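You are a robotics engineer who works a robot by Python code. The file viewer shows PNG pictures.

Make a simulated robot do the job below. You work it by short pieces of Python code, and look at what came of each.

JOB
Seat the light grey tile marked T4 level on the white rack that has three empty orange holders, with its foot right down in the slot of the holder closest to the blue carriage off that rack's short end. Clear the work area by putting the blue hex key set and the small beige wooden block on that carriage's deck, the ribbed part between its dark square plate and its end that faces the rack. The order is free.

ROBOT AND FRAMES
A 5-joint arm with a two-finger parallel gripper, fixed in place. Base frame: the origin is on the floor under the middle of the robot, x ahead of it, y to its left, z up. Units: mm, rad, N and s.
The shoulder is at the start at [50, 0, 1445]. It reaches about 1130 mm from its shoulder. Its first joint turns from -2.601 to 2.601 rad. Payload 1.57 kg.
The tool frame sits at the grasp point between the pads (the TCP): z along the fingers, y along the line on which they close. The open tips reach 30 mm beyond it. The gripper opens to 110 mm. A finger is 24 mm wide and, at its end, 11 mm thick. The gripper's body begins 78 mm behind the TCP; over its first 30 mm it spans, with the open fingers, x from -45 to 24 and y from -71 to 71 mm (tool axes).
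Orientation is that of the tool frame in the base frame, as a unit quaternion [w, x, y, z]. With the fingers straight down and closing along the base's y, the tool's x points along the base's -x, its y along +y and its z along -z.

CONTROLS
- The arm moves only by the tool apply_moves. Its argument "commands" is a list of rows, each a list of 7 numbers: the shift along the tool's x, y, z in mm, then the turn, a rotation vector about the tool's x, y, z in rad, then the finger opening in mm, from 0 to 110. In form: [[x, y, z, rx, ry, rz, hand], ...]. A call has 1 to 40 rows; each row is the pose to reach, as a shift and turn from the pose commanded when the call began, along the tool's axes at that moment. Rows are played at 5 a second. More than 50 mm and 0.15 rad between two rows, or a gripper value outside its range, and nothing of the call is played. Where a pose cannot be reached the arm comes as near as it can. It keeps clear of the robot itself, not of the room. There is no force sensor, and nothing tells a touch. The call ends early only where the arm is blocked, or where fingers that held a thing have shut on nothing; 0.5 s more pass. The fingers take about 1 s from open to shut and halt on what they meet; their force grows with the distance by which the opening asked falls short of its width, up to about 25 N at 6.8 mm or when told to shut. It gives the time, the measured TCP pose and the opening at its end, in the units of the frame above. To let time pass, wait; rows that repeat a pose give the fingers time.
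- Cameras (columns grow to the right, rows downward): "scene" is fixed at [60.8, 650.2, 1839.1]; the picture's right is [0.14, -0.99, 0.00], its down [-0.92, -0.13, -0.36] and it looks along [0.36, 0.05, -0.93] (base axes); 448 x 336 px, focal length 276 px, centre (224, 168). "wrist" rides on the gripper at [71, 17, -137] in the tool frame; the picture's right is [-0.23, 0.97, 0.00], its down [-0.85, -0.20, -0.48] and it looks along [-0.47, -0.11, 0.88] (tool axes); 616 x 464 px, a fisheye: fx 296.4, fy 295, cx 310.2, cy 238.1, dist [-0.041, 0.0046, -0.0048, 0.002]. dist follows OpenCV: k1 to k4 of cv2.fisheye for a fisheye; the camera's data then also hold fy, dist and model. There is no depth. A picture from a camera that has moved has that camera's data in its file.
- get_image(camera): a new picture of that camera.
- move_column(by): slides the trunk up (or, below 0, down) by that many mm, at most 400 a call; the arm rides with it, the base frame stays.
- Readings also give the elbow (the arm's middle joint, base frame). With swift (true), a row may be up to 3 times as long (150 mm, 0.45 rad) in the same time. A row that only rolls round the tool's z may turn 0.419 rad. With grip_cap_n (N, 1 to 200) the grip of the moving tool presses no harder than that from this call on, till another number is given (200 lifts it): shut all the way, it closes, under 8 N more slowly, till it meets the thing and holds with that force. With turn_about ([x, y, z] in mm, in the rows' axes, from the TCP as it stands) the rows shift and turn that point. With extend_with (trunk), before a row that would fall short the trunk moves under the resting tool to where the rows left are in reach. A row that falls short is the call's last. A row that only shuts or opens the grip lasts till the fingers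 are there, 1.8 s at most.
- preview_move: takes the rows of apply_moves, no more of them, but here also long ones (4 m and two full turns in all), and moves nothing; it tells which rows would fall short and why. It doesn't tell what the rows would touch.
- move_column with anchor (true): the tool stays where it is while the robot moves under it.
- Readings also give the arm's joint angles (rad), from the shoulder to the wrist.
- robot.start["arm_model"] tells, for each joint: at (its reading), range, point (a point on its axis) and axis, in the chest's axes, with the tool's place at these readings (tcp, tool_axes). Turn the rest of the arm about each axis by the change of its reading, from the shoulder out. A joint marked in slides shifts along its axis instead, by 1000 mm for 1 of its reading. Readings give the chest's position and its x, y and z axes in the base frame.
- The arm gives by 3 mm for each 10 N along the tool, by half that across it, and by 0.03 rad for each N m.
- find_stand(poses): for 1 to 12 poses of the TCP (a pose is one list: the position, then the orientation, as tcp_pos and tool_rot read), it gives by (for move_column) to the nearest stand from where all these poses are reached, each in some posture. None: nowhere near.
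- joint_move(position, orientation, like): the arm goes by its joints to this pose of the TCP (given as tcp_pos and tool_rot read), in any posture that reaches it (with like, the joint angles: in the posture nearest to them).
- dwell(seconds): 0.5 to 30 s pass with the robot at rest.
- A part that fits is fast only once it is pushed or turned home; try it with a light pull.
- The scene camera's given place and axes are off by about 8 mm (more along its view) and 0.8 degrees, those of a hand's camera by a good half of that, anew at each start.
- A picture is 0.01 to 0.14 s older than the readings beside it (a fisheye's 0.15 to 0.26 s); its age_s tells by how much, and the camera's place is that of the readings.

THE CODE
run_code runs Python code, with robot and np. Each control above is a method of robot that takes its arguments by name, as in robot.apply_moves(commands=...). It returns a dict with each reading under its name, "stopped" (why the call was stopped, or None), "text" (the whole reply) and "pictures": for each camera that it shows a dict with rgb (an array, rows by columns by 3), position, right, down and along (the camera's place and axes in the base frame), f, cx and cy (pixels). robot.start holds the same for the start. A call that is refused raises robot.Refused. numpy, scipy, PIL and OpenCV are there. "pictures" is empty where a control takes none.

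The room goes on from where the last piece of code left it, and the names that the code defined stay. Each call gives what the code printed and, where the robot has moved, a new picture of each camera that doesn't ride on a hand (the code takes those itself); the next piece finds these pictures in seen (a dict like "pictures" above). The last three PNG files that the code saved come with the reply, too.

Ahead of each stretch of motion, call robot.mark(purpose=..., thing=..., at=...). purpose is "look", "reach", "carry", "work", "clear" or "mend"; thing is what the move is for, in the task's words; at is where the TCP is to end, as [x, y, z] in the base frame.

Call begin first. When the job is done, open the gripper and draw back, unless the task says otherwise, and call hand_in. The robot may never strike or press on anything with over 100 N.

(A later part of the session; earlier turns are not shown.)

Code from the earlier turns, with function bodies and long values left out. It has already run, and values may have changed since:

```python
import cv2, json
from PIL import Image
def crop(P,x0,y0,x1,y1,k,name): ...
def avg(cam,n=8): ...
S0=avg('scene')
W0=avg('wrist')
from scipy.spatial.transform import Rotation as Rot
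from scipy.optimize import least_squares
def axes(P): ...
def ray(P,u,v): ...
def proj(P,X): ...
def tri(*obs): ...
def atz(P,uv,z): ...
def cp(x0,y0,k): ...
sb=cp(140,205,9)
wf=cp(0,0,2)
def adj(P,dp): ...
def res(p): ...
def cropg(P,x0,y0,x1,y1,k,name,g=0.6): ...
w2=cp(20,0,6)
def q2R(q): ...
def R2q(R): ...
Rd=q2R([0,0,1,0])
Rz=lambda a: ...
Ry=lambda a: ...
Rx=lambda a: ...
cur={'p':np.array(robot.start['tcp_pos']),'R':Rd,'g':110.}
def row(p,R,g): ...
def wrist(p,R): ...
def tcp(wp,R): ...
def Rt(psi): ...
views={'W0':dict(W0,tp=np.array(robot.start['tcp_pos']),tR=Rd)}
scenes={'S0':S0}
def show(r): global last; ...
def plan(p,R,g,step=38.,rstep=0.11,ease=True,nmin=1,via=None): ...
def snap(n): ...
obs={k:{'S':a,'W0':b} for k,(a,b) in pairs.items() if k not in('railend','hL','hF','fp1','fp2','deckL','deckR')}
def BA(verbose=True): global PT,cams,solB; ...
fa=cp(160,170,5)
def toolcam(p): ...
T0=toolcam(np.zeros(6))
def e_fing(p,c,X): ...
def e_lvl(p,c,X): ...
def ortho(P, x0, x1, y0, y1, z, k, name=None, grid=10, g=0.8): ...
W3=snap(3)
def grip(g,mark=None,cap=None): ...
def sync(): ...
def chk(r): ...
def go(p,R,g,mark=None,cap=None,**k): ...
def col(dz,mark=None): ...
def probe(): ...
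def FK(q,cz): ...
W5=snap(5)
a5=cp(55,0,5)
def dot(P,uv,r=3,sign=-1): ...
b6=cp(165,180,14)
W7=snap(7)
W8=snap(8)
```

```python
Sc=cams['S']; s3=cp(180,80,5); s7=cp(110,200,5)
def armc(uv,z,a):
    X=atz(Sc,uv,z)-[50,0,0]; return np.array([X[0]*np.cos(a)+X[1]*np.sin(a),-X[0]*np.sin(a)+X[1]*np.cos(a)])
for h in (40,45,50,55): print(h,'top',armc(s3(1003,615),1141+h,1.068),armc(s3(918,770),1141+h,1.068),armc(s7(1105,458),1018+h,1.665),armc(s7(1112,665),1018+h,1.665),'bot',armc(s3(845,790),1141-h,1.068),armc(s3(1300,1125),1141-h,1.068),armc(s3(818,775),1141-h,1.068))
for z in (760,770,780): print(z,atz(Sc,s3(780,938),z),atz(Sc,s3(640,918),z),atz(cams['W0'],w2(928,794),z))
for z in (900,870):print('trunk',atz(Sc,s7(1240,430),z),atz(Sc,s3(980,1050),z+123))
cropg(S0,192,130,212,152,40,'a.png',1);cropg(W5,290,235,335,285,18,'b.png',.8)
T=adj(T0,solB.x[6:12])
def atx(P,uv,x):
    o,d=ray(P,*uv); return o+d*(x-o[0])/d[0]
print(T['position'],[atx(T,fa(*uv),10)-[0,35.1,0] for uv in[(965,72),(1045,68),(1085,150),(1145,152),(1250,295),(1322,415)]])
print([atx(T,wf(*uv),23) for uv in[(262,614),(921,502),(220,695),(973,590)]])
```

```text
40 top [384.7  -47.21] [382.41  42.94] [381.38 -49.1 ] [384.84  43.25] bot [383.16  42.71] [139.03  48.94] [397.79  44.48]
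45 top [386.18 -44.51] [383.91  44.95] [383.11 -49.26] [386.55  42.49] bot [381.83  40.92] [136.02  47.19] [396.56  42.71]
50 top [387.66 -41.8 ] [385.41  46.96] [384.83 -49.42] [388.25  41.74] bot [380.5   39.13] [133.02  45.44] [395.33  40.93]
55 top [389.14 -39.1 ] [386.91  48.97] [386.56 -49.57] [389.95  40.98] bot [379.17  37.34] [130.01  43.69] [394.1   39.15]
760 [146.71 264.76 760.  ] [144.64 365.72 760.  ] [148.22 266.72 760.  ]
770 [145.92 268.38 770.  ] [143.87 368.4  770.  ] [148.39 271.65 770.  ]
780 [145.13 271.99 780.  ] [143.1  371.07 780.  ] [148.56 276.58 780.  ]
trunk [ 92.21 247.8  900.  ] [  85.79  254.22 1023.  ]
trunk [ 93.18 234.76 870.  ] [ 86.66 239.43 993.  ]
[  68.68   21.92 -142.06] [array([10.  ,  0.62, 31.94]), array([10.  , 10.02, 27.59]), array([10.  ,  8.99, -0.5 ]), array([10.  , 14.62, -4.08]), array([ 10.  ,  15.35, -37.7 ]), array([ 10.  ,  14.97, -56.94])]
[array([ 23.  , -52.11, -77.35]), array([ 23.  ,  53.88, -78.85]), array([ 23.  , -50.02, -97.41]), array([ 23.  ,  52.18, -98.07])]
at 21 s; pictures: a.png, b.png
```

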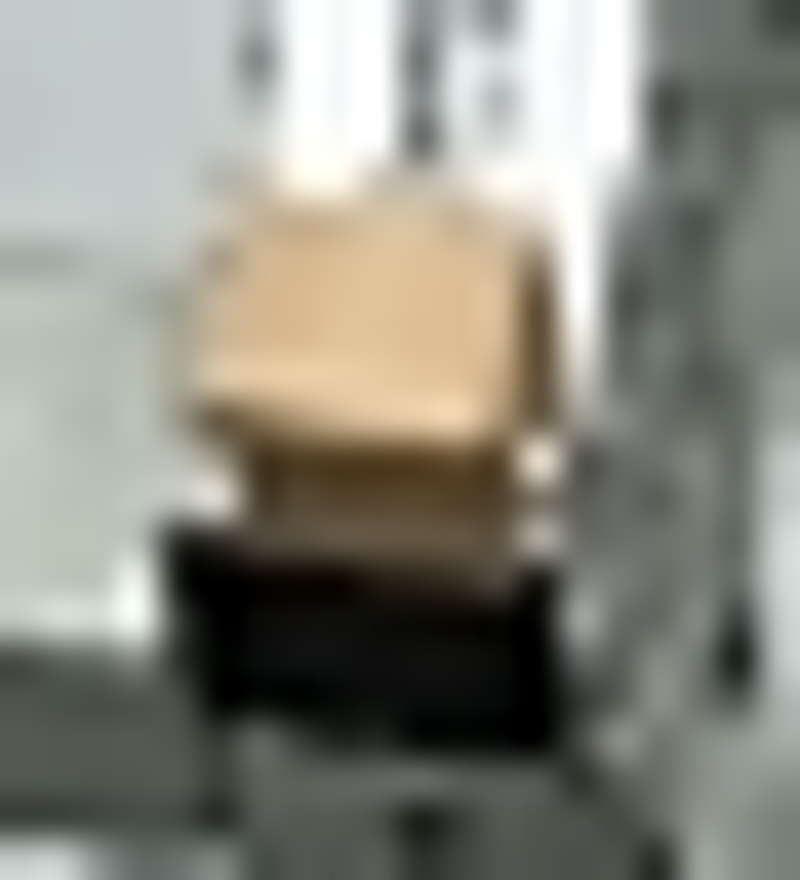

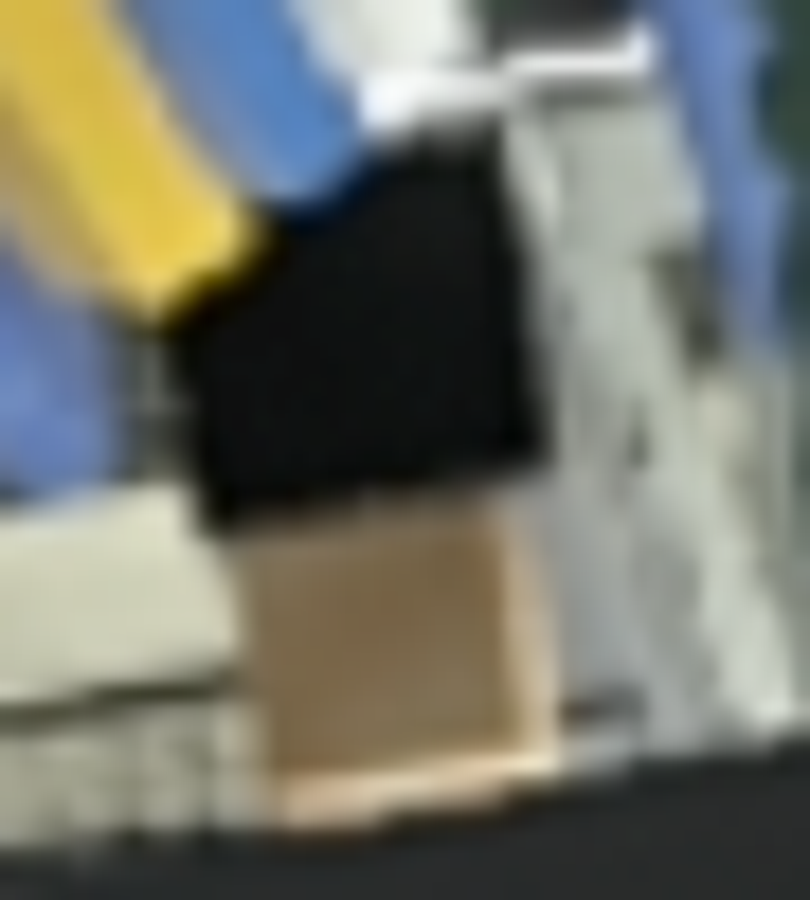

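```python
sk=cp(192,130,40); wk5=cp(290,235,18)
print(tri((Sc,sk(192,395)),(cams['W5'],wk5(525,750))),tri((Sc,sk(492,448)),(cams['W5'],wk5(272,790))),tri((Sc,sk(165,520)),(cams['W5'],wk5(548,462))),tri((Sc,sk(560,570)),(cams['W5'],wk5(205,535))))
print([atz(Sc,sk(*uv),914) for uv in[(192,395),(492,448),(528,225),(245,190)]])
def Rl(psi): 
    z=np.array([np.cos(np.radians(psi)),np.sin(np.radians(psi)),0]);y=np.array([0,0,-1.]);return Rot.from_matrix(np.c_[np.cross(y,z),y,z])
def dirv(psi): return np.array([np.cos(np.radians(psi)),np.sin(np.radians(psi)),0])
def fk(a,r,j5,j6,j7,zw):
    R=Rot.from_euler('z',a)*Rot.from_euler('x',j5)*Rot.from_euler('y',-(j6+np.pi/2))*Rot.from_euler('z',-j7)*Rd
    return tcp([50+r*np.cos(a),r*np.sin(a),zw],R),R
def ik(p,R,q0):
    w=wrist(p,R);a=np.arctan2(w[1],w[0]-50);r=np.hypot(w[1],w[0]-50)
    s=least_squares(lambda q:(fk(a,r,*q,w[2])[1].inv()*R).as_rotvec(),q0); return np.r_[a,r,s.x]
Ct=np.array([126.6,748.7,830.])
qa=ik(cur['p'],cur['R'],[-.7,-1.6,1.6]); zw=wrist(cur['p'],cur['R'])[2]
pre=Ct-160*dirv(165); qb=ik(pre,Rl(165),[-1.57,1.9,0]); print(qa,qb,pre)
ss=lambda t,a,b:(lambda u:0.35*u+0.65*(3*u*u-2*u**3))(np.clip((t-a)/(b-a),0,1))
N=40; ts=np.linspace(0,1,N+1); Q=[]
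lin=lambda t,a,b,e=0.12:(lambda u:np.where(u<e,u*u/(2*e),np.where(u>1-e,(1-e)-(1-u)**2/(2*e),u-e/2))/(1-e))(np.clip((t-a)/(b-a),0,1))
for t in ts: Q.append(qa+(qb-qa)*np.array([ss(t,.25,1),ss(t,.1,.6),ss(t,0,.26),lin(t,.08,1),lin(t,.08,.5)]))
ps=[fk(*q,zw) for q in Q]
print(max(np.linalg.norm(a[0]-b[0]) for a,b in zip(ps,ps[1:])),max((a[1].inv()*b[1]).magnitude() for a,b in zip(ps,ps[1:])))
for q,p in list(zip(Q,ps))[::2]: print(q,p[0])
rowsA=[row(p,R,54+(22-54)*ss(t,.4,.8)) for (p,R),t in zip(ps[1:],ts[1:])]
print(robot.preview_move(commands=rowsA)['text'])
```

```text
(array([502.53, 832.57, 916.39]), [1.4, 1.4]) (array([502.09, 805.3 , 915.51]), [0.4, 0.4]) (array([504.08, 839.15, 885.7 ]), [0.9, 0.9]) (array([504.59, 801.67, 886.14]), [0.3, 0.3])
[array([504.1 , 834.45, 914.  ]), array([502.95, 805.96, 914.  ]), array([526.22, 806.87, 914.  ]), array([525.81, 833.66, 914.  ])]
[  1.67 865.89  -0.7   -1.63   1.64] [  0.95 793.39  -1.57   1.93  -0.  ] [281.15 707.29 830.  ]
31.156379496154944 0.1899259175482585
[  1.67 865.89  -0.7   -1.63   1.64] [121.   862.   836.01]
[  1.67 865.89  -0.81  -1.63   1.64] [140.64 863.87 854.5 ]
[  1.67 865.89  -1.    -1.62   1.63] [168.47 868.42 890.18]
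[  1.67 862.03  -1.22  -1.53   1.44] [190.07 888.02 937.04]
[  1.67 855.91  -1.42  -1.35   1.22] [192.45 926.46 984.21]
[  1.67 848.1   -1.56  -1.13   1.  ] [ 173.96  966.41 1015.27]
[  1.64 839.15  -1.57  -0.91   0.78] [ 165.82  996.77 1018.33]
[  1.61 829.64  -1.57  -0.69   0.55] [ 161.42 1018.76 1018.33]
[  1.57 820.13  -1.57  -0.47   0.33] [ 160.82 1032.25 1018.33]
[  1.52 811.18  -1.57  -0.25   0.11] [ 163.76 1037.36 1018.33]
[  1.46 803.37  -1.57  -0.03  -0.  ] [ 169.78 1034.39 1018.33]
[  1.4  797.25  -1.57   0.19  -0.  ] [ 178.29 1023.85 1018.33]
[  1.34 793.39  -1.57   0.41  -0.  ] [ 188.76 1006.39 1018.33]
[  1.28 793.39  -1.57   0.63  -0.  ] [ 201.04  983.82 1018.33]
[  1.21 793.39  -1.57   0.85  -0.  ] [ 213.57  952.85 1018.33]
[  1.15 793.39  -1.57   1.07  -0.  ] [ 225.57  914.25 1018.33]
[  1.1  793.39  -1.57   1.29  -0.  ] [ 236.55  869.   1018.33]
[  1.05 793.39  -1.57   1.51  -0.  ] [ 246.37  818.35 1018.33]
[  1.01 793.39  -1.57   1.73  -0.  ] [ 255.47  764.25 1018.33]
[  0.97 793.39  -1.57   1.88  -0.  ] [ 268.2   723.77 1018.33]
[  0.95 793.39  -1.57   1.93  -0.  ] [ 281.15  707.29 1018.33]
would fall short: row 31 (row 31: the arm can't take that pose from this posture; short by 22.0 mm and 6.178 rad; another posture of the arm reaches the last pose; with extend_with the robot looks for a place from which the rows are in reach)
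at 21 s; pictures: scene
```

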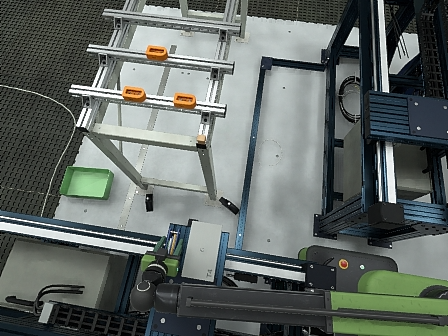

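```python
def rows_from(fn,gfn,step=40.,rstep=0.135,e=0.1):
    tt=np.linspace(0,1,601); RR=np.array([row(*fn(t),gfn(t)) for t in tt])
    for i in range(1,len(RR)):
        v=RR[i,3:6];n=np.linalg.norm(v)
        if n>1e-6:
            alt=v-2*np.pi*v/n
            if np.linalg.norm(alt-RR[i-1,3:6])<np.linalg.norm(v-RR[i-1,3:6]): RR[i,3:6]=alt
    d=np.maximum(np.linalg.norm(np.diff(RR[:,:3],axis=0),axis=1)/step,np.linalg.norm(np.diff(RR[:,3:6],axis=0),axis=1)/rstep)+1e-9
    s=np.r_[0,np.cumsum(d)]; n=int(np.ceil(s[-1]/(1-e)))
    u=lin(np.linspace(0,1,n+1)[1:],0,1,e)*s[-1]
    return [[float(np.interp(x,s,RR[:,j])) for j in range(7)] for x in u]
fnA=lambda t:fk(*(qa+(qb-qa)*np.array([ss(t,.25,1),ss(t,.03,.6),ss(t,0,.26),lin(t,.08,1),lin(t,.08,.46)])),zw)
rowsA=rows_from(fnA,lambda t:54+(20-54)*ss(t,.4,.8),rstep=.145,e=.07); print(len(rowsA))
print(robot.preview_move(commands=rowsA[:40])['text'])
```

```text
36
every row is in reach
at 21 s; pictures: scene
```

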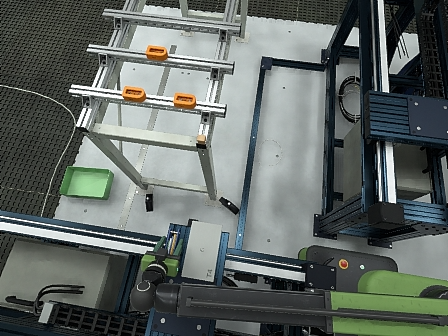

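```python
def play(rows,p,R,g):
    pv=robot.preview_move(commands=rows)['text']
    if 'every row' not in pv: raise RuntimeError('NOT MOVED '+pv)
    r=robot.apply_moves(commands=rows); cur.update(p=np.array(p),R=R,g=g); show(r); print(' cmd',p,np.array(R2q(R))*100); chk(r)
    if np.linalg.norm(cur['p']-r['tcp_pos'])>7: raise RuntimeError('off target '+r['text'])
    return r
robot.mark(purpose='reach',thing='light grey tile marked T4',at=[281,707,830])
play(rowsA,*fnA(1),20)
W9=snap(9)
```

```text
None t 28.7 tcp [281.2, 708.2, 1017.1] [-0.562, 0.562, 0.429, -0.429] g 20.8 q [-0.951, 0.0, 0.0, 0.274, -1.573, 1.925, 0.0] chest [-0.2, -0.9, 1018.2]
 cmd [ 281.15  707.29 1018.33] [ 56.1  -56.1  -43.05  43.05]
at 29 s; pictures: scene, w.png
```

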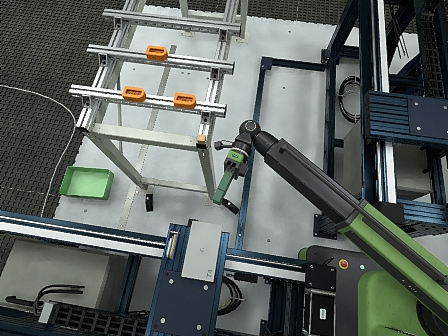

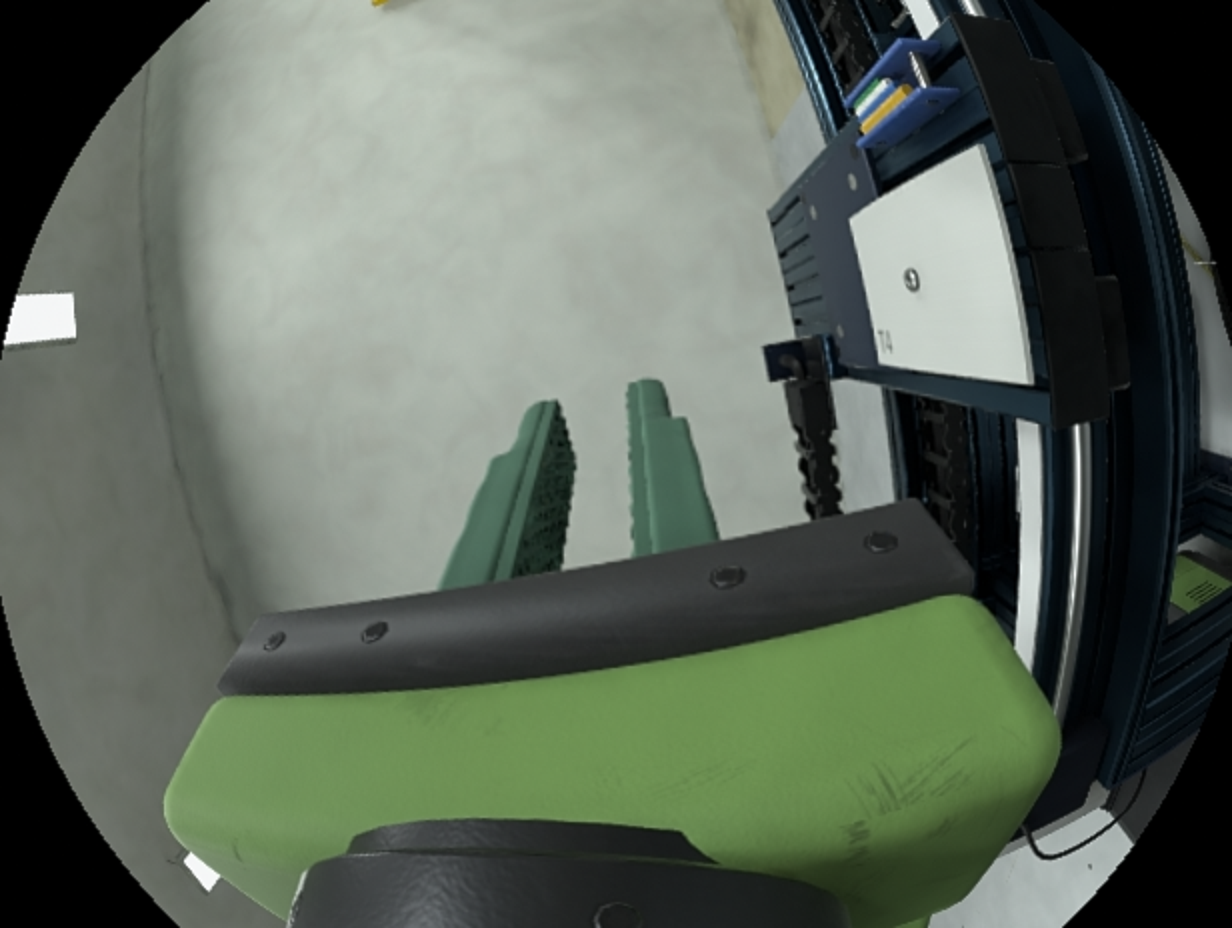

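```python
cropg(W9,395,0,565,220,6,'a.png',.7)
col(-187); W10=snap(10); cropg(W10,260,60,380,260,6,'b.png',.6)
```

```text
None t 31.2 tcp [279.6, 708.2, 831.3] [-0.562, 0.562, 0.429, -0.429] g 20.8 q [-0.951, 0.0, 0.0, 0.272, -1.573, 1.923, 0.0] chest [-0.8, -0.0, 832.1]
 cmd [281.15 707.29 831.33]
at 31 s; pictures: scene, a.png, w.png, b.png
```

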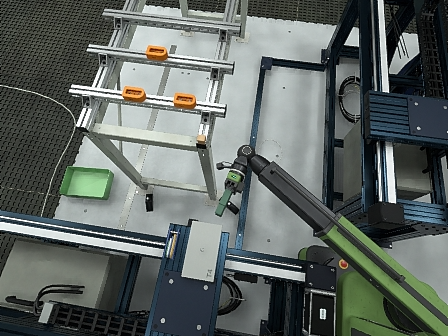

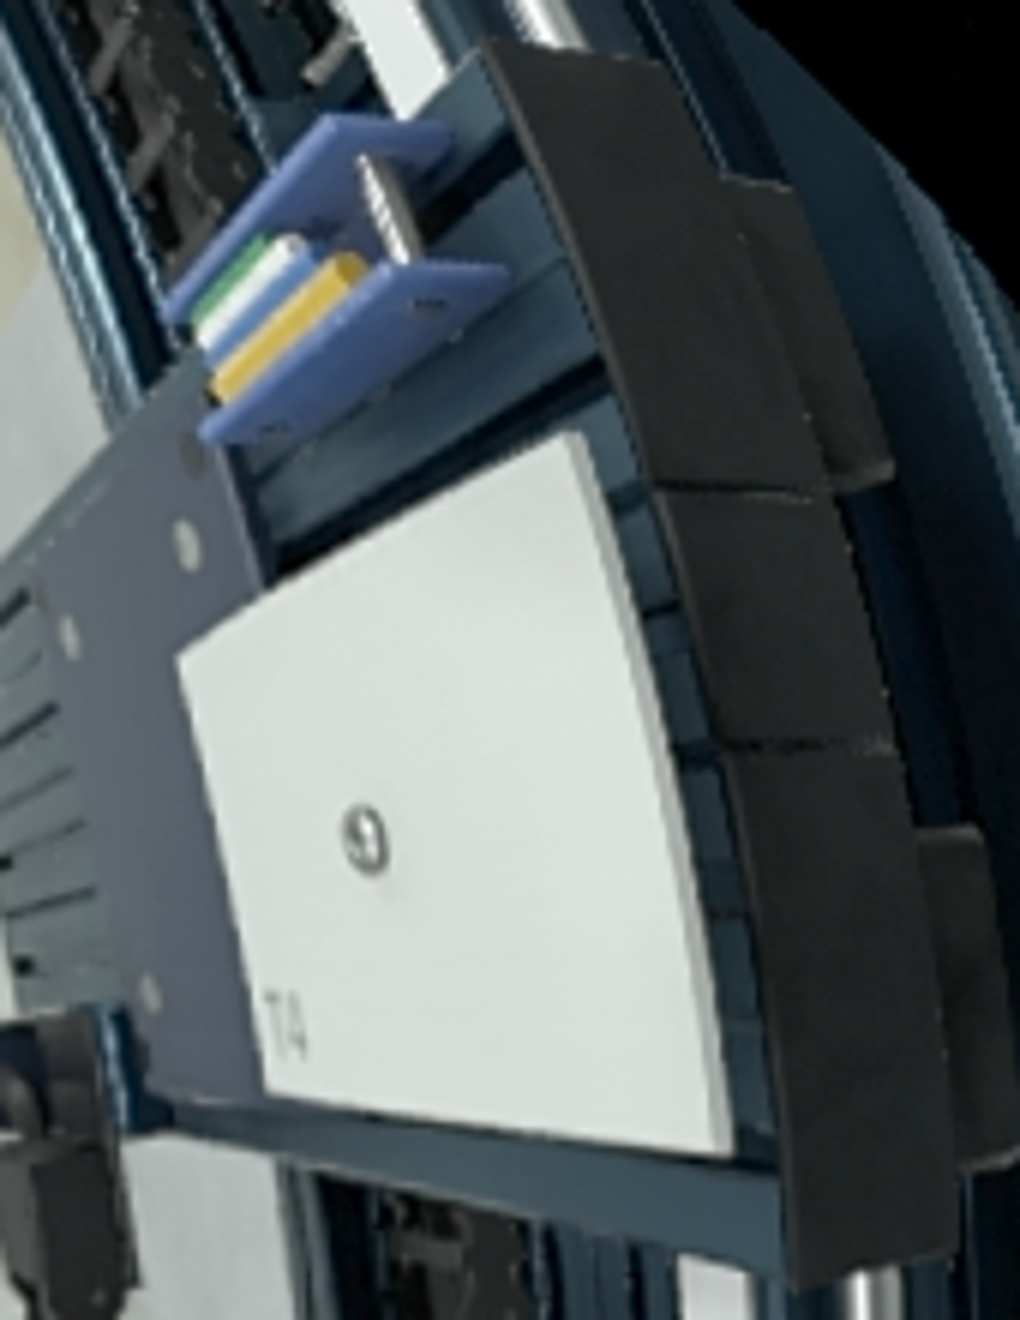

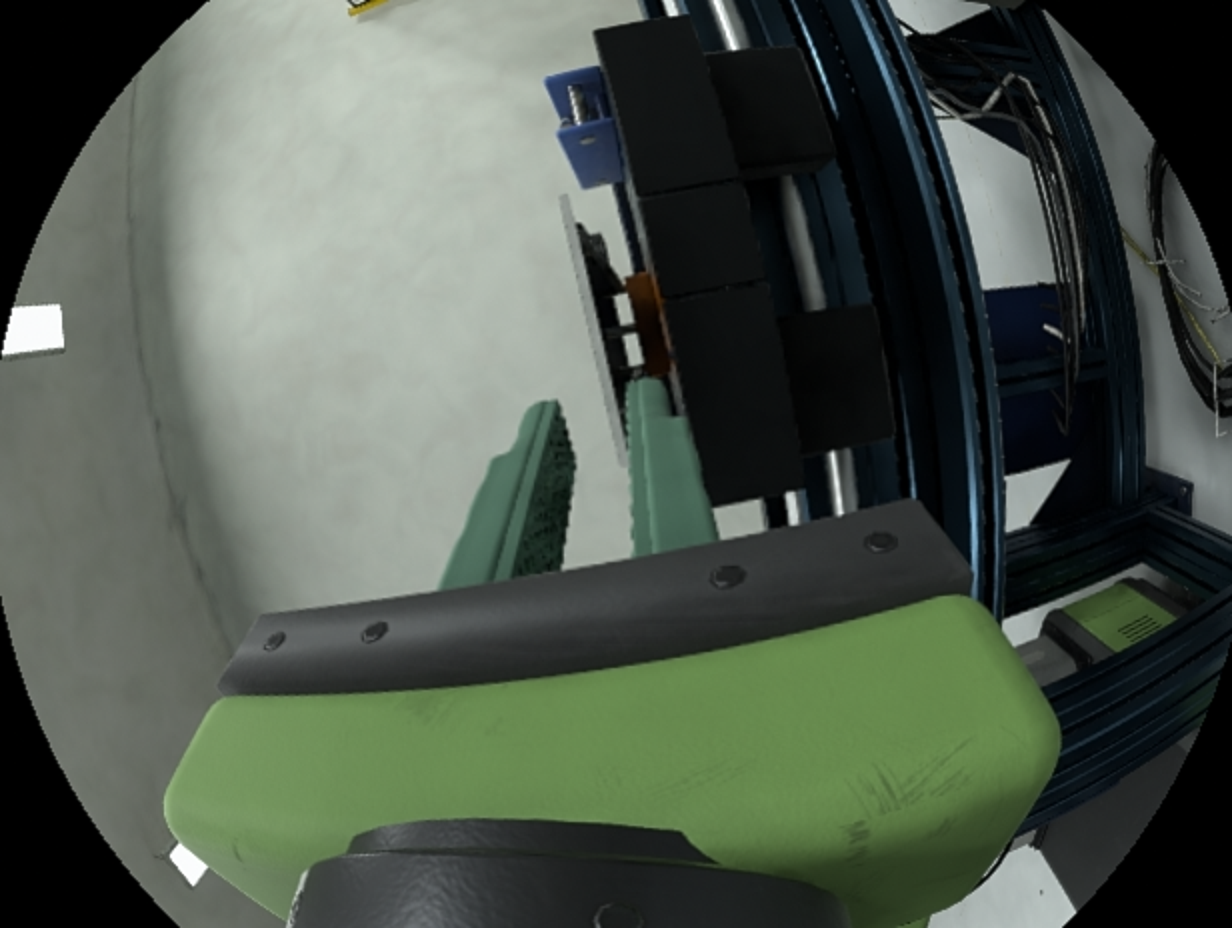

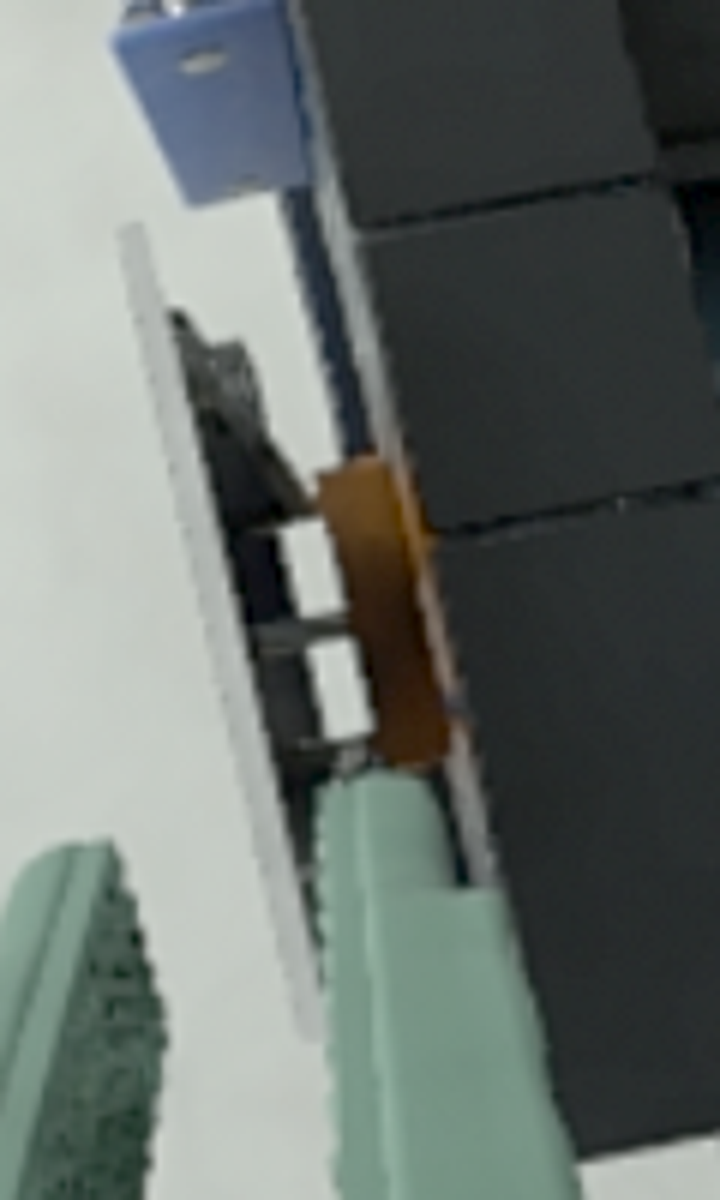

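```python
a9=cp(395,0,6); b10=cp(260,60,6)
for k,uv in dict(tileB=a9(177,657),tileT4=a9(265,1090),tileC=a9(565,433),tileD=a9(718,1153),bolt2=a9(187,545),bolt1=a9(150,994),dk=a9(193,452),deckL=a9(487,38)).items(): obs[k]['W9']=uv
for k,uv in dict(tileC=b10(119,228),tileD=b10(298,1042),deckL=wf(594,32)).items(): obs[k]['W10']=uv
obs['deckLb']=dict(W9=a9(660,62),W10=wf(688,15)); obs['deckR']=dict(W9=a9(790,1290),W10=b10(578,1162)); obs['dj1']=dict(W9=a9(660,487),W10=b10(360,232)); obs['dj2']=dict(W9=a9(730,748),W10=b10(440,537))
obs['kk1']=dict(W9=a9(384,262),W10=b10(112,40)); obs['kk2']=dict(W9=a9(200,436),W10=b10(188,208))
obs['bolt3']=dict(W9=a9(68,636),S=sb(206,1040))
obs.pop('dj')
BA(False); print({k:PT[k] for k in PT if k[:2] in ('ti','sc','bo','de','dj','dk','kk','hs','M1')})
def plane(P,o,eu,ev,ur,vr,k,grid=10,g=.7):
    us=ur[0]+(np.arange(int((ur[1]-ur[0])*k))+.5)/k; vs=vr[1]-(np.arange(int((vr[1]-vr[0])*k))+.5)/k
    U,V=np.meshgrid(us,vs); X=np.array(o)+U.reshape(-1,1)*np.array(eu)+V.reshape(-1,1)*np.array(ev); uv=proj(P,X).astype(np.float32)
    im=cv2.remap(P['rgb'],uv[:,0].reshape(U.shape),uv[:,1].reshape(U.shape),cv2.INTER_CUBIC); im=(255*(im/255.)**g).astype(np.uint8); o2=im.copy()
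    gu=np.arange(np.ceil(ur[0]/grid)*grid,ur[1],grid);gv=np.arange(np.ceil(vr[0]/grid)*grid,vr[1],grid)
    for u in gu: c=int((u-ur[0])*k);cv2.line(o2,(c,0),(c,im.shape[0]),(255,0,255),1)
    for v in gv: r=int((vr[1]-v)*k);cv2.line(o2,(0,r),(im.shape[1],r),(255,0,255),1)
    im=cv2.addWeighted(im,.7,o2,.3,0)
    for u in gu: cv2.putText(im,'%d'%u,(int((u-ur[0])*k)+2,12),0,.45,(255,0,0),1)
    for v in gv: cv2.putText(im,'%d'%v,(0,int((vr[1]-v)*k)-2),0,.45,(255,0,0),1)
    return im
Image.fromarray(np.vstack([plane(cams['W10'],[x,0,0],[0,1,0],[0,0,1],(680,820),(790,850),9) for x in (221.5,135)])).save('a.png')
```

```text
cost 196.97544913183907 scene [ -0.08   1.23   8.45  -4.56 -16.1  -10.95] mount [ 5.04  4.25 -6.55 16.14  7.44 -2.34] sd [0.43 0.55 0.59 1.38 1.77 1.25]
{'tileT4': array([ 29.56, 694.29, 833.86]), 'tileB': array([ 29.2 , 804.36, 833.27]), 'tileC': array([218.07, 803.86, 833.38]), 'tileD': array([219.07, 694.5 , 833.93]), 'screw': array([124.22, 748.3 , 842.23]), 'bolt1': array([  7.45, 717.42, 815.14]), 'bolt2': array([  7.6 , 837.55, 814.12]), 'dk': array([ 27.46, 857.15, 813.37]), 'hs1': array([643.1 , 885.96, 945.12]), 'hs0': array([642.64, 904.64, 946.12]), 'M1': array([619.38, 913.84, 941.45]), 'deckL': array([201.06, 888.21, 803.59]), 'deckLb': array([199.06, 890.24, 760.03]), 'deckR': array([194.05, 664.2 , 800.49]), 'dj1': array([200.21, 800.33, 802.86]), 'dj2': array([199.61, 755.5 , 801.85]), 'kk1': array([178.76, 848.13, 831.65]), 'kk2': array([ 76.58, 846.96, 831.94]), 'bolt3': array([-113.15,  837.97,  813.03])}
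at 31 s; pictures: a.png
```

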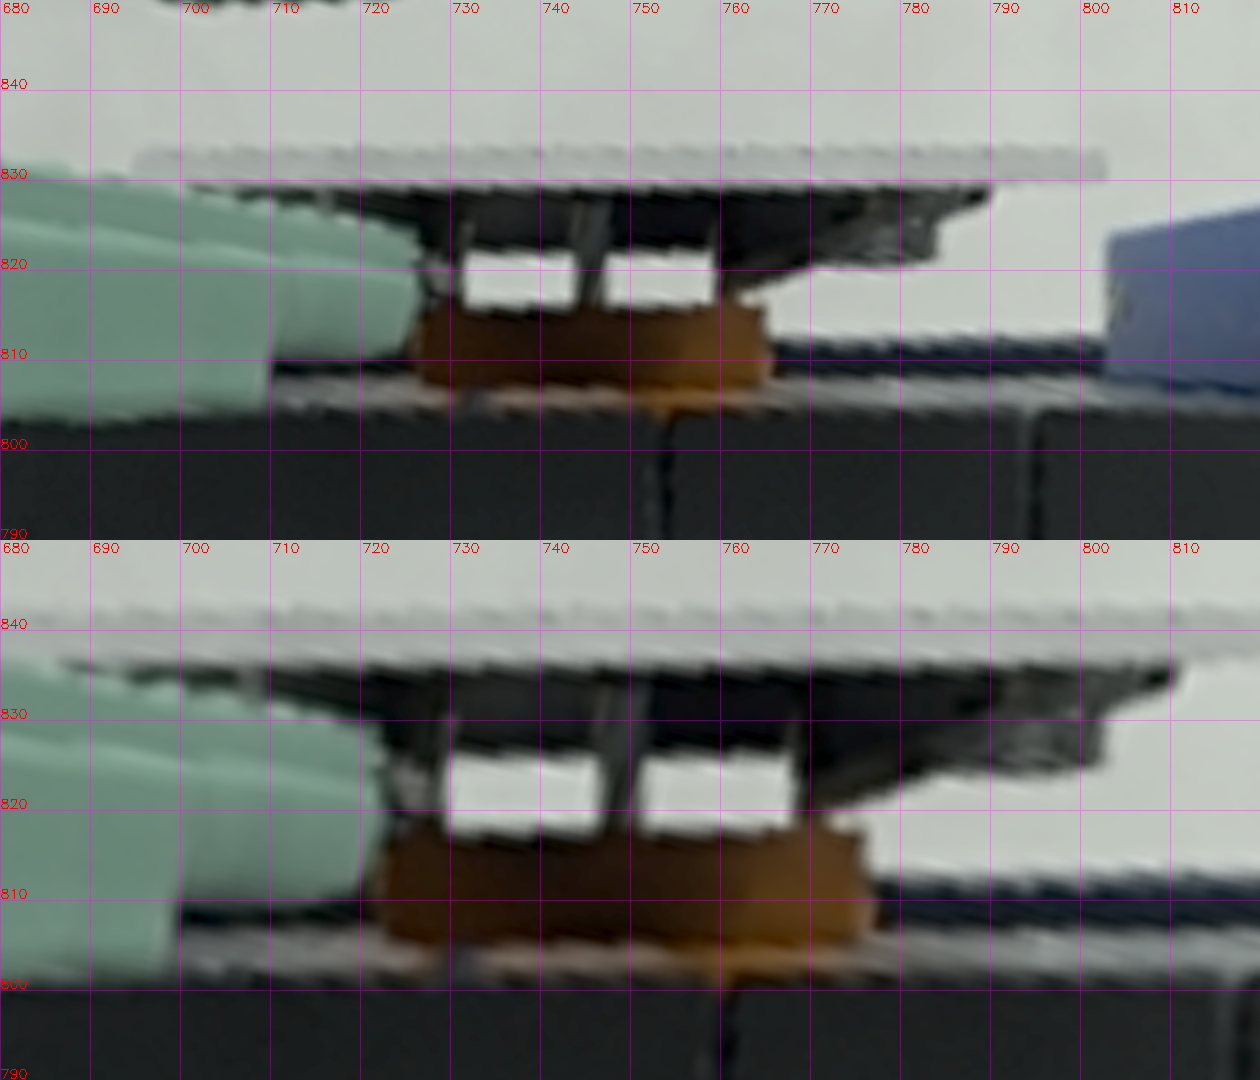

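```python
BA(True); print(e_fing(solB.x,None,None))
```

```text
cost 196.97544913183907 scene [ -0.08   1.23   8.45  -4.56 -16.1  -10.95] mount [ 5.04  4.25 -6.55 16.14  7.44 -2.34] sd [0.43 0.55 0.59 1.38 1.77 1.25]
W0 [ 1.08 -0.08  0.33 -2.19 -0.03 -0.1 ]
W1 [-0.26  0.17  0.65  1.84 -0.8  -0.36]
W2 [-0.18  0.28 -0.96  1.22  1.17  0.36]
W3 [ 0.42 -0.08 -0.27  4.45 -2.76 -0.65]
W4 [ 0. -0.  0. -0. -0.  0.]
W5 [-0.72 -0.1  -0.16 -2.21 -0.24  1.03]
W6 [-0.12 -0.54 -0.7  -1.03  0.91  0.67]
W7 [ 0.22  0.66  0.28 -1.16 -0.2  -0.04]
W9 [ 1.32  0.05  0.41 -0.59  6.41 -0.29]
W10 [-1.43  0.61 -1.55  1.45 -1.94 -0.22]
tileT4 [ 29.56 694.29 833.86] [0.74 0.7  0.71] {'S': 0.4, 'W0': 0.3, 'W5': 0.1, 'W9': 0.6}
tileB [ 29.2  804.36 833.27] [0.63 0.64 0.73] {'S': 0.1, 'W0': 0.0, 'W5': 0.3, 'W6': 0.4, 'W7': 0.1, 'W9': 0.5}
tileC [218.07 803.86 833.38] [0.65 0.58 0.66] {'S': 0.1, 'W0': 0.2, 'W9': 0.1, 'W10': 0.2}
tileD [219.07 694.5  833.93] [0.62 0.55 0.62] {'S': 0.4, 'W0': 0.2, 'W5': 0.2, 'W6': 0.4, 'W9': 0.3, 'W10': 0.3}
screw [124.22 748.3  842.23] [0.69 0.65 0.72] {'S': 0.3, 'W0': 0.3, 'W5': 0.3, 'W6': 0.1}
bolt1 [  7.45 717.42 815.14] [0.75 0.74 0.95] {'S': 0.1, 'W0': 0.3, 'W5': 0.4, 'W9': 22.4}
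bolt2 [  7.6  837.55 814.12] [0.63 0.63 0.87] {'S': 0.2, 'W0': 0.2, 'W6': 0.2, 'W7': 0.2, 'W9': 0.3}
dk [ 27.46 857.15 813.37] [0.66 0.59 0.86] {'S': 0.3, 'W0': 0.2, 'W6': 0.2, 'W7': 0.2, 'W9': 0.4}
estop [209.23  43.3  254.43] [ 2.73 12.11 27.5 ] {'S': 0.1, 'W0': 0.0}
lamp [208.86 -54.37 256.58] [ 2.63 11.85 22.86] {'S': 0.0, 'W0': 0.0}
floor [300.82 420.08   0.03] [2.18 1.93 2.  ] {'S': 0.3, 'W0': 0.2}
floor2 [902.6  420.93  -0.71] [2.45 1.94 1.98] {'S': 0.2, 'W0': 0.6, 'W1': 0.1, 'W2': 0.1, 'W3': 0.3}
floor3 [ 300.88 1660.15    0.03] [2.2  3.17 1.98] {'S': 0.1, 'W0': 0.1}
m1 [134.65 355.22 771.68] [ 1.09  4.02 11.93] {'S': 0.0, 'W0': 0.0}
m2 [134.62 283.26 777.69] [1.16 4.34 9.65] {'S': 0.2, 'W0': 0.1}
m3 [ 75.47 280.99 772.41] [1.37 3.7  8.18] {'S': 0.3, 'W0': 0.2}
m4 [ 74.6  354.16 766.88] [1.39 3.13 9.14] {'S': 0.1, 'W0': 0.1}
mlab [-14.32 306.65 760.51] [1.8  2.74 6.63] {'S': 0.1, 'W0': 0.1}
fp3 [ 389.6  -351.66   -5.59] [ 5.97 18.54 29.98] {'S': 0.1, 'W0': 0.1}
floor4 [1501.92  421.97   -0.09] [3.92 2.73 1.99] {'S': 0.1, 'W1': 0.1, 'W2': 0.1}
floor5 [1499.99 1041.2    -0.58] [3.77 2.68 1.82] {'S': 0.1, 'W1': 0.1, 'W2': 0.0, 'W5': 0.2, 'W6': 0.0, 'W7': 0.1}
floor6 [1524.63 1203.3    -0.5 ] [3.87 2.91 1.82] {'S': 0.1, 'W1': 0.1, 'W2': 0.2, 'W5': 0.1, 'W6': 0.1, 'W7': 0.1}
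floor7 [1524.94 1256.25   -0.06] [4.05 3.03 1.82] {'S': 0.2, 'W1': 0.1, 'W5': 0.1, 'W6': 0.1, 'W7': 0.0}
floor8 [1500.17 1659.35    0.24] [4.15 3.78 1.85] {'S': 0.1, 'W1': 0.1, 'W5': 0.1, 'W6': 0.1, 'W7': 0.1}
floor9 [2099.49  422.05    0.02] [6.02 3.56 1.98] {'S': 0.1, 'W1': 0.1, 'W2': 0.1}
wdot [1003.71  609.02   45.87] [3.5  1.89 4.87] {'S': 0.3, 'W0': 0.3, 'W1': 0.1, 'W2': 0.0, 'W3': 0.0, 'W5': 0.1}
hs1 [643.1  885.96 945.12] [1.47 0.95 2.01] {'W1': 0.3, 'W2': 0.2}
hs0 [642.64 904.64 946.12] [1.41 1.03 1.92] {'W1': 0.3, 'W2': 0.2}
M1 [619.38 913.84 941.45] [0.98 0.85 1.16] {'W0': 0.7, 'W2': 0.1, 'S': 0.4, 'W3': 0.1}
M2 [ 829.99 1077.41  941.65] [1.64 1.43 1.21] {'W0': 0.4, 'W1': 0.1, 'W2': 0.2, 'S': 0.3, 'W3': 0.1}
kA [693.78 769.38 953.57] [1.17 0.63 1.06] {'W1': 0.3, 'W2': 0.3, 'S': 0.2, 'W3': 0.1}
kB [693.64 800.64 954.47] [1.17 0.61 1.06] {'W1': 0.3, 'W2': 0.2, 'S': 0.3, 'W3': 0.1}
kY [674.89 777.23 953.1 ] [1.12 0.61 1.06] {'W1': 0.5, 'W2': 0.2, 'W3': 0.2}
kG [650.4  794.35 953.21] [1.04 0.58 1.06] {'W1': 0.1, 'W2': 0.3, 'W3': 0.2}
kBl [664.01 784.5  956.41] [1.59 0.62 1.87] {'W1': 0.1, 'W2': 0.0}
barend [663.14 748.98 925.46] [1.67 0.74 2.23] {'W1': 0.2, 'W2': 0.0, 'S': 0.5}
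br1 [598.98 822.11 899.4 ] [1.24 0.6  1.76] {'W2': 0.0, 'S': 0.3, 'W3': 0.0}
br2 [809.04 822.45 897.33] [2.53 0.83 2.33] {'W1': 0.0, 'W2': 0.0}
kN1 [590.29 770.27 927.08] [1.04 0.62 1.37] {'W2': 0.2, 'W3': 0.1}
kN2 [590.54 801.23 926.79] [1.08 0.56 1.42] {'W2': 0.3, 'W3': 0.2}
kN3 [590.94 770.11 953.74] [0.94 0.6  1.12] {'W2': 0.0, 'W3': 0.0}
kN4 [591.19 801.18 953.47] [0.97 0.55 1.14] {'W2': 0.2, 'W3': 0.1}
brc [619.54 836.78 923.72] [1.18 0.63 1.36] {'W2': 0.2, 'W3': 0.2}
floor10 [1690.19 1196.23   -0.24] [5.03 3.34 1.93] {'W5': 0.1, 'W2': 0.1, 'W6': 0.1}
floor11 [1696.66 1244.96   -0.37] [5.11 3.48 1.94] {'W5': 0.3, 'W2': 0.3, 'W6': 0.2}
deckL [201.06 888.21 803.59] [0.58 0.62 0.69] {'S': 0.2, 'W0': 0.1, 'W5': 0.1, 'W9': 0.1, 'W10': 0.2}
floor12 [ 901.39 1040.24    0.01] [2.93 2.03 1.99] {'W5': 0.0, 'W6': 0.1, 'W7': 0.1}
deckLb [199.06 890.24 760.03] [1.13 0.93 0.91] {'W9': 0.1, 'W10': 0.1}
deckR [194.05 664.2  800.49] [1.14 0.69 0.77] {'W9': 0.1, 'W10': 0.1}
dj1 [200.21 800.33 802.86] [0.97 0.62 0.73] {'W9': 0.2, 'W10': 0.2}
dj2 [199.61 755.5  801.85] [0.99 0.56 0.72] {'W9': 0.0, 'W10': 0.0}
kk1 [178.76 848.13 831.65] [1.06 0.76 0.72] {'W9': 0.5, 'W10': 0.4}
kk2 [ 76.58 846.96 831.94] [1.87 0.87 0.85] {'W9': 0.1, 'W10': 0.1}
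bolt3 [-113.15  837.97  813.03] [1.36 0.99 1.36] {'W9': 0.0, 'S': 0.0}
[ 0.7  -0.73  0.62 -0.23 -2.4  -0.81  2.1  -0.21  1.5   0.59 -2.11 -0.54
 -0.56  1.08]
at 31 s; pictures: none, as the robot has not moved
```

```python
obs['bolt4']=dict(W9=obs['bolt1'].pop('W9'),S=sb(529,1101)); obs.pop('deckR')
raw={k:dict(v) for k,v in views.items()}; raw['W8']=dict(W8)
mp=np.mean([P['tR'].inv().apply(P['position']-P['tp']) for P in raw.values()]+[[71,17,-137]]*8,0)
mR=Rot.concatenate([P['tR'].inv()*Rot.from_matrix(axes(P)) for P in raw.values()]).mean(); print(mp,mR.as_matrix().T*100)
def fuse(P):
    Rc=Rot.from_matrix(axes(P))*mR.inv(); pc=P['position']-Rc.apply(mp)
    R=Rot.concatenate([Rc,P['tR']]).mean(); p=(pc+P['tp'])/2; A=(R*mR).as_matrix()
    return dict(P,position=p+R.apply(mp),right=A[:,0],down=A[:,1],along=A[:,2],tp=p,tR=R,pc=pc)
for k in views: views[k]=fuse(raw[k]); print(k,raw[k]['tp'],views[k]['pc'])
A=mR.as_matrix();T0=dict(W0,position=mp,right=A[:,0],down=A[:,1],along=A[:,2])
BA(False); print({k:PT[k] for k in PT if k[:2] in ('ti','sc','bo','de','dj','dk','kk','hs','M1')}); print(e_fing(solB.x,None,None))
for i,v in enumerate(views): print(v,solB.x[12+6*i:18+6*i]*[1,1,1,1e3,1e3,1e3])
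T=adj(T0,solB.x[6:12])
for uv in (b10(298,1042),b10(322,1036),b10(119,228),b10(145,222)):
    o,d=ray(T,*uv); o=cur['p']+cur['R'].apply(o); d=cur['R'].apply(d); print(o+d*(220-o[0])/d[0])
```

```text
[  70.86   16.78 -136.97] [[-22.74  97.38   0.05]
 [-85.49 -19.94 -47.9 ]
 [-46.63 -10.93  87.78]]
W0 [ 224.7  534.  1207.5] [ 226.02  534.97 1207.59]
W1 [ 634.6  775.4 1261.9] [ 633.16  776.03 1261.47]
W2 [ 633.9  776.9 1072.9] [ 635.01  775.47 1073.34]
W3 [635.5 784.9 959.7] [636.76 785.31 959.02]
W4 [635.9 784.9 993.8] [636.28 784.71 993.36]
W5 [121.7 863.1 990.8] [122.33 862.79 990.9 ]
W6 [121.6 862.7 855.8] [122.67 863.02 855.35]
W7 [121.3 863.  835.9] [121.65 863.19 835.85]
W9 [ 281.2  708.2 1017.1] [ 282.37  709.03 1019.57]
W10 [279.6 708.2 831.3] [282.12 708.47 831.36]
cost 69.61561055060164 scene [  0.07   1.37   8.04  -4.98 -16.33 -10.72] mount [ 5.14  4.18 -6.8  16.14  6.95 -2.19] sd [0.43 0.54 0.59 1.37 1.78 1.26]
{'tileT4': array([ 28.8 , 694.49, 834.03]), 'tileB': array([ 28.42, 804.55, 833.63]), 'tileC': array([217.34, 803.81, 833.42]), 'tileD': array([218.27, 694.56, 833.97]), 'screw': array([123.4 , 748.43, 842.36]), 'bolt1': array([  6.99, 717.45, 814.43]), 'bolt2': array([  6.93, 837.59, 814.39]), 'dk': array([ 26.65, 857.23, 813.89]), 'hs1': array([642.85, 886.1 , 944.9 ]), 'hs0': array([642.36, 904.78, 945.97]), 'M1': array([618.84, 913.93, 941.51]), 'deckL': array([200.22, 888.15, 803.66]), 'deckLb': array([198.17, 890.07, 760.18]), 'dj1': array([199.37, 800.28, 802.97]), 'dj2': array([198.72, 755.49, 801.96]), 'kk1': array([177.97, 848.07, 831.76]), 'kk2': array([ 75.45, 847.05, 832.26]), 'bolt3': array([-113.7 ,  837.95,  814.32]), 'bolt4': array([-114.04,  717.85,  813.88])}
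[ 0.9  -0.58  0.84 -0.1  -2.35 -0.69  2.33 -0.05  1.74  0.72 -2.11 -0.44
 -0.53  1.16]
W0 [ 1.35 -0.03  0.35 -1.19  0.78 -0.22]
W1 [-0.24 -0.23  0.21  1.55 -0.67 -0.51]
W2 [-0.72  0.85 -0.75  1.35  0.26 -0.13]
W3 [ 0.68 -0.24 -0.02  5.05 -3.56 -1.08]
W4 [-0. -0. -0. -0.  0. -0.]
W5 [-0.9  -0.11 -0.13 -1.31 -0.34  1.35]
W6 [-0.04 -0.78 -0.51 -2.08  0.79  0.86]
W7 [ 0.09  0.62  0.08 -1.52  0.34  0.16]
W9 [ 0.72 -0.05  0.31 -0.74  3.41  0.25]
W10 [-1.46  0.6  -1.52  1.73 -2.05 -0.23]
[220.   693.47 831.94]
[220.  693.6 828.8]
[220.   800.41 831.18]
[220.   800.34 827.84]
at 31 s; pictures: none, as the robot has not moved
```

```python
def snap(n,keep=True):
    P=avg('wrist',5); P['tp']=np.array(last['tcp_pos']);P['tR']=q2R(last['tool_rot']);P['g']=last['grip_width']; raw['W%d'%n]=P; P=fuse(P); P['cp']=cur['p'].copy();P['cR']=cur['R']
    if keep: views['W%d'%n]=P
    scenes['S%d'%n]=avg('scene',6)
    Image.fromarray(P['rgb']).resize((1232,928),Image.BICUBIC).save('w.png'); return P
Ct=np.array([124.,749,0])
go(Ct-86*dirv(165),Rl(165),18,mark=('reach','light grey tile marked T4'),step=22)
W11=snap(11); cropg(W11,240,60,400,280,5,'a.png',.6)
grip(0)
W12=snap(12,False); cropg(W12,240,60,400,280,5,'b.png',.6)
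```

```text
None t 33.5 tcp [206.9, 727.5, 830.3] [-0.562, 0.562, 0.429, -0.429] g 18.0 q [-1.044, 0.0, 0.0, 0.25, -1.573, 1.833, 0.0] chest [-0.8, -0.0, 832.5]
 cmd [207.07 726.74 831.33] 5
None t 34.1 tcp [205.2, 727.6, 836.4] [0.566, -0.557, -0.424, 0.435] g 4.1 q [-1.045, 0.0, 0.0, 0.25, -1.552, 1.831, 0.009] chest [-1.1, -0.4, 832.6]
at 34 s; pictures: scene, a.png, w.png, b.png
```

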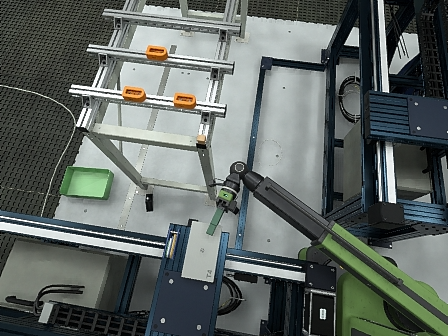

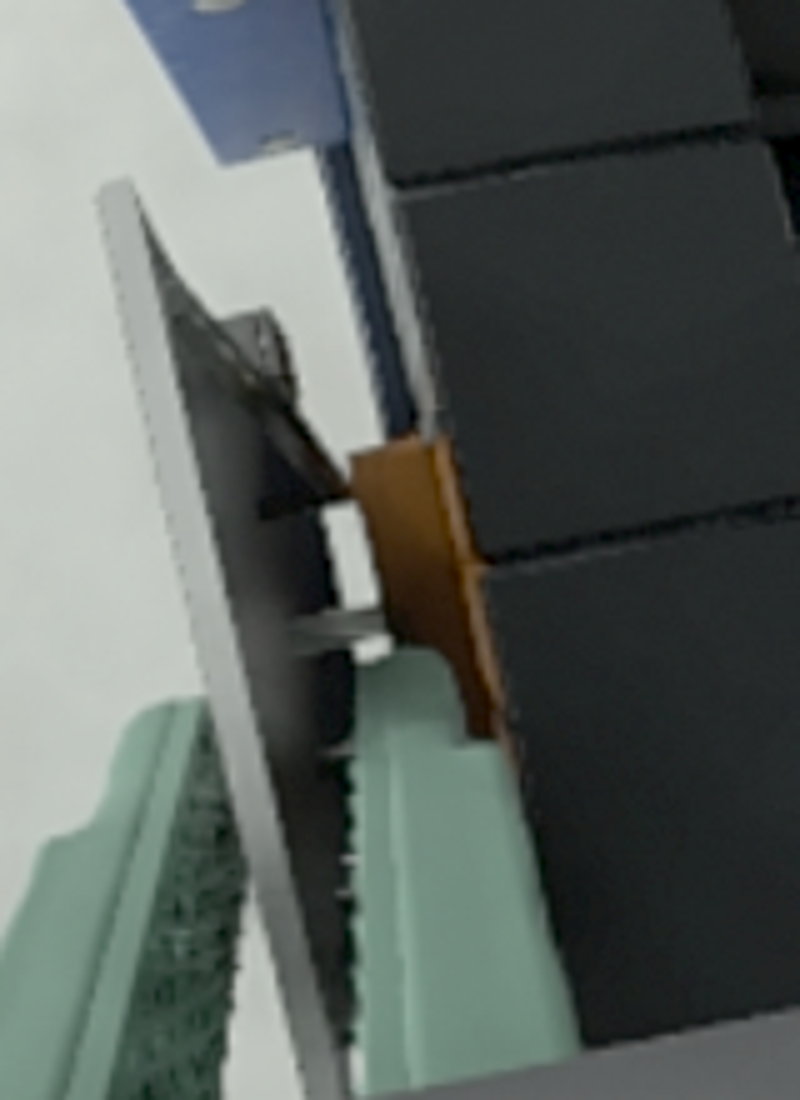

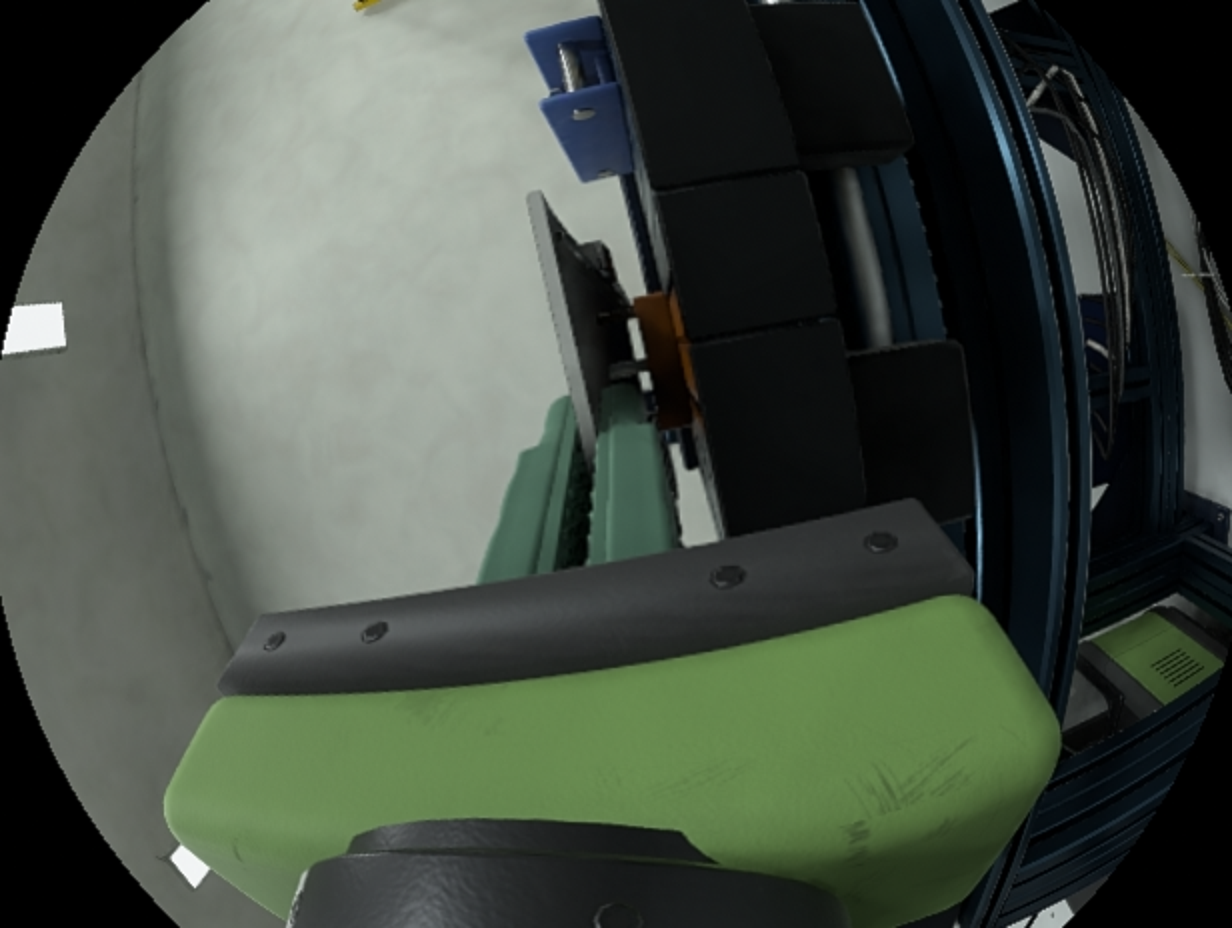

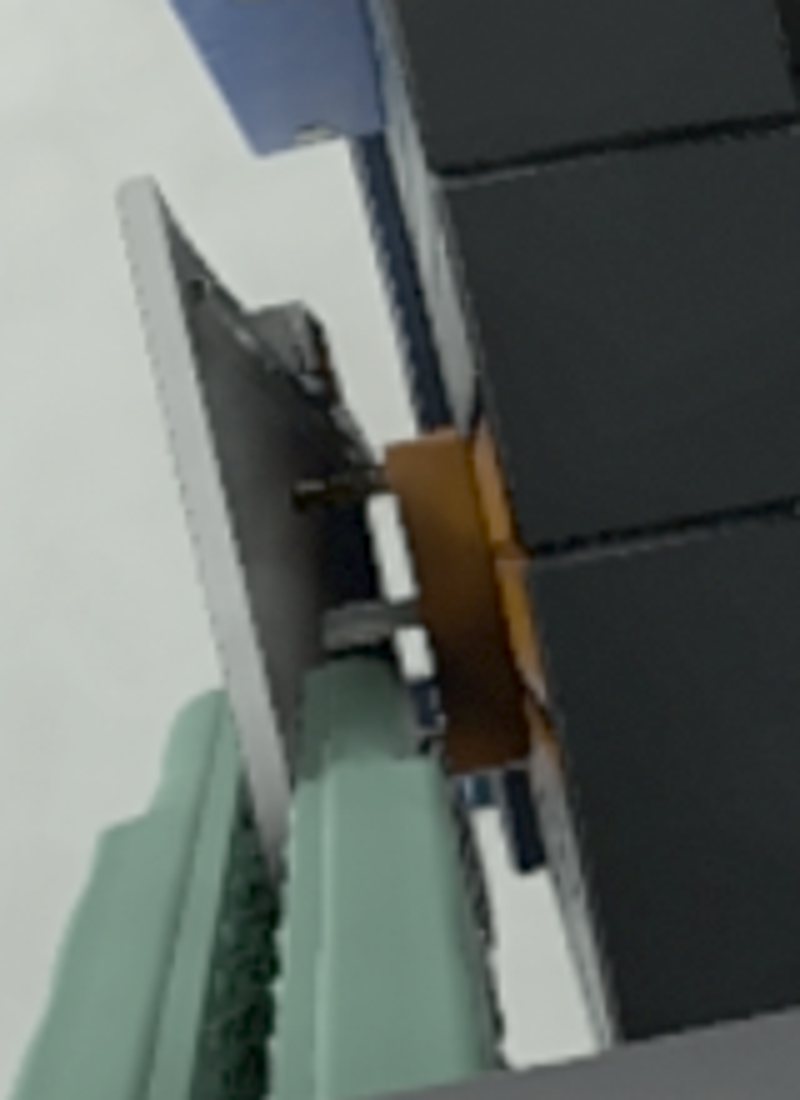

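```python
P=avg('wrist',5); print(P['position'],raw['W12']['position'],raw['W11']['position'],np.array(P['along'])*100,np.array(raw['W12']['along'])*100,np.array(raw['W11']['along'])*100)
a=cropg(raw['W11'],250,80,370,290,5,'a.png',.5);b=cropg(P,250,80,370,290,5,'a.png',.5)
Image.fromarray(np.hstack([np.array(a),np.array(b)])).save('a.png')
a=cropg(scenes['S11'],160,155,260,290,7,'b.png',.8);b=cropg(avg('scene'),160,155,260,290,7,'b.png',.8)
Image.fromarray(np.hstack([np.array(a),np.array(b)])).save('b.png')
```

```text
[357.3 760.7 817.2] [357.3 760.7 817.2] [358.  760.4 814.2] [-96.75 -21.94  12.55] [-96.75 -21.94  12.55] [-97.01 -21.78  10.71]
at 34 s; pictures: a.png, b.png
```

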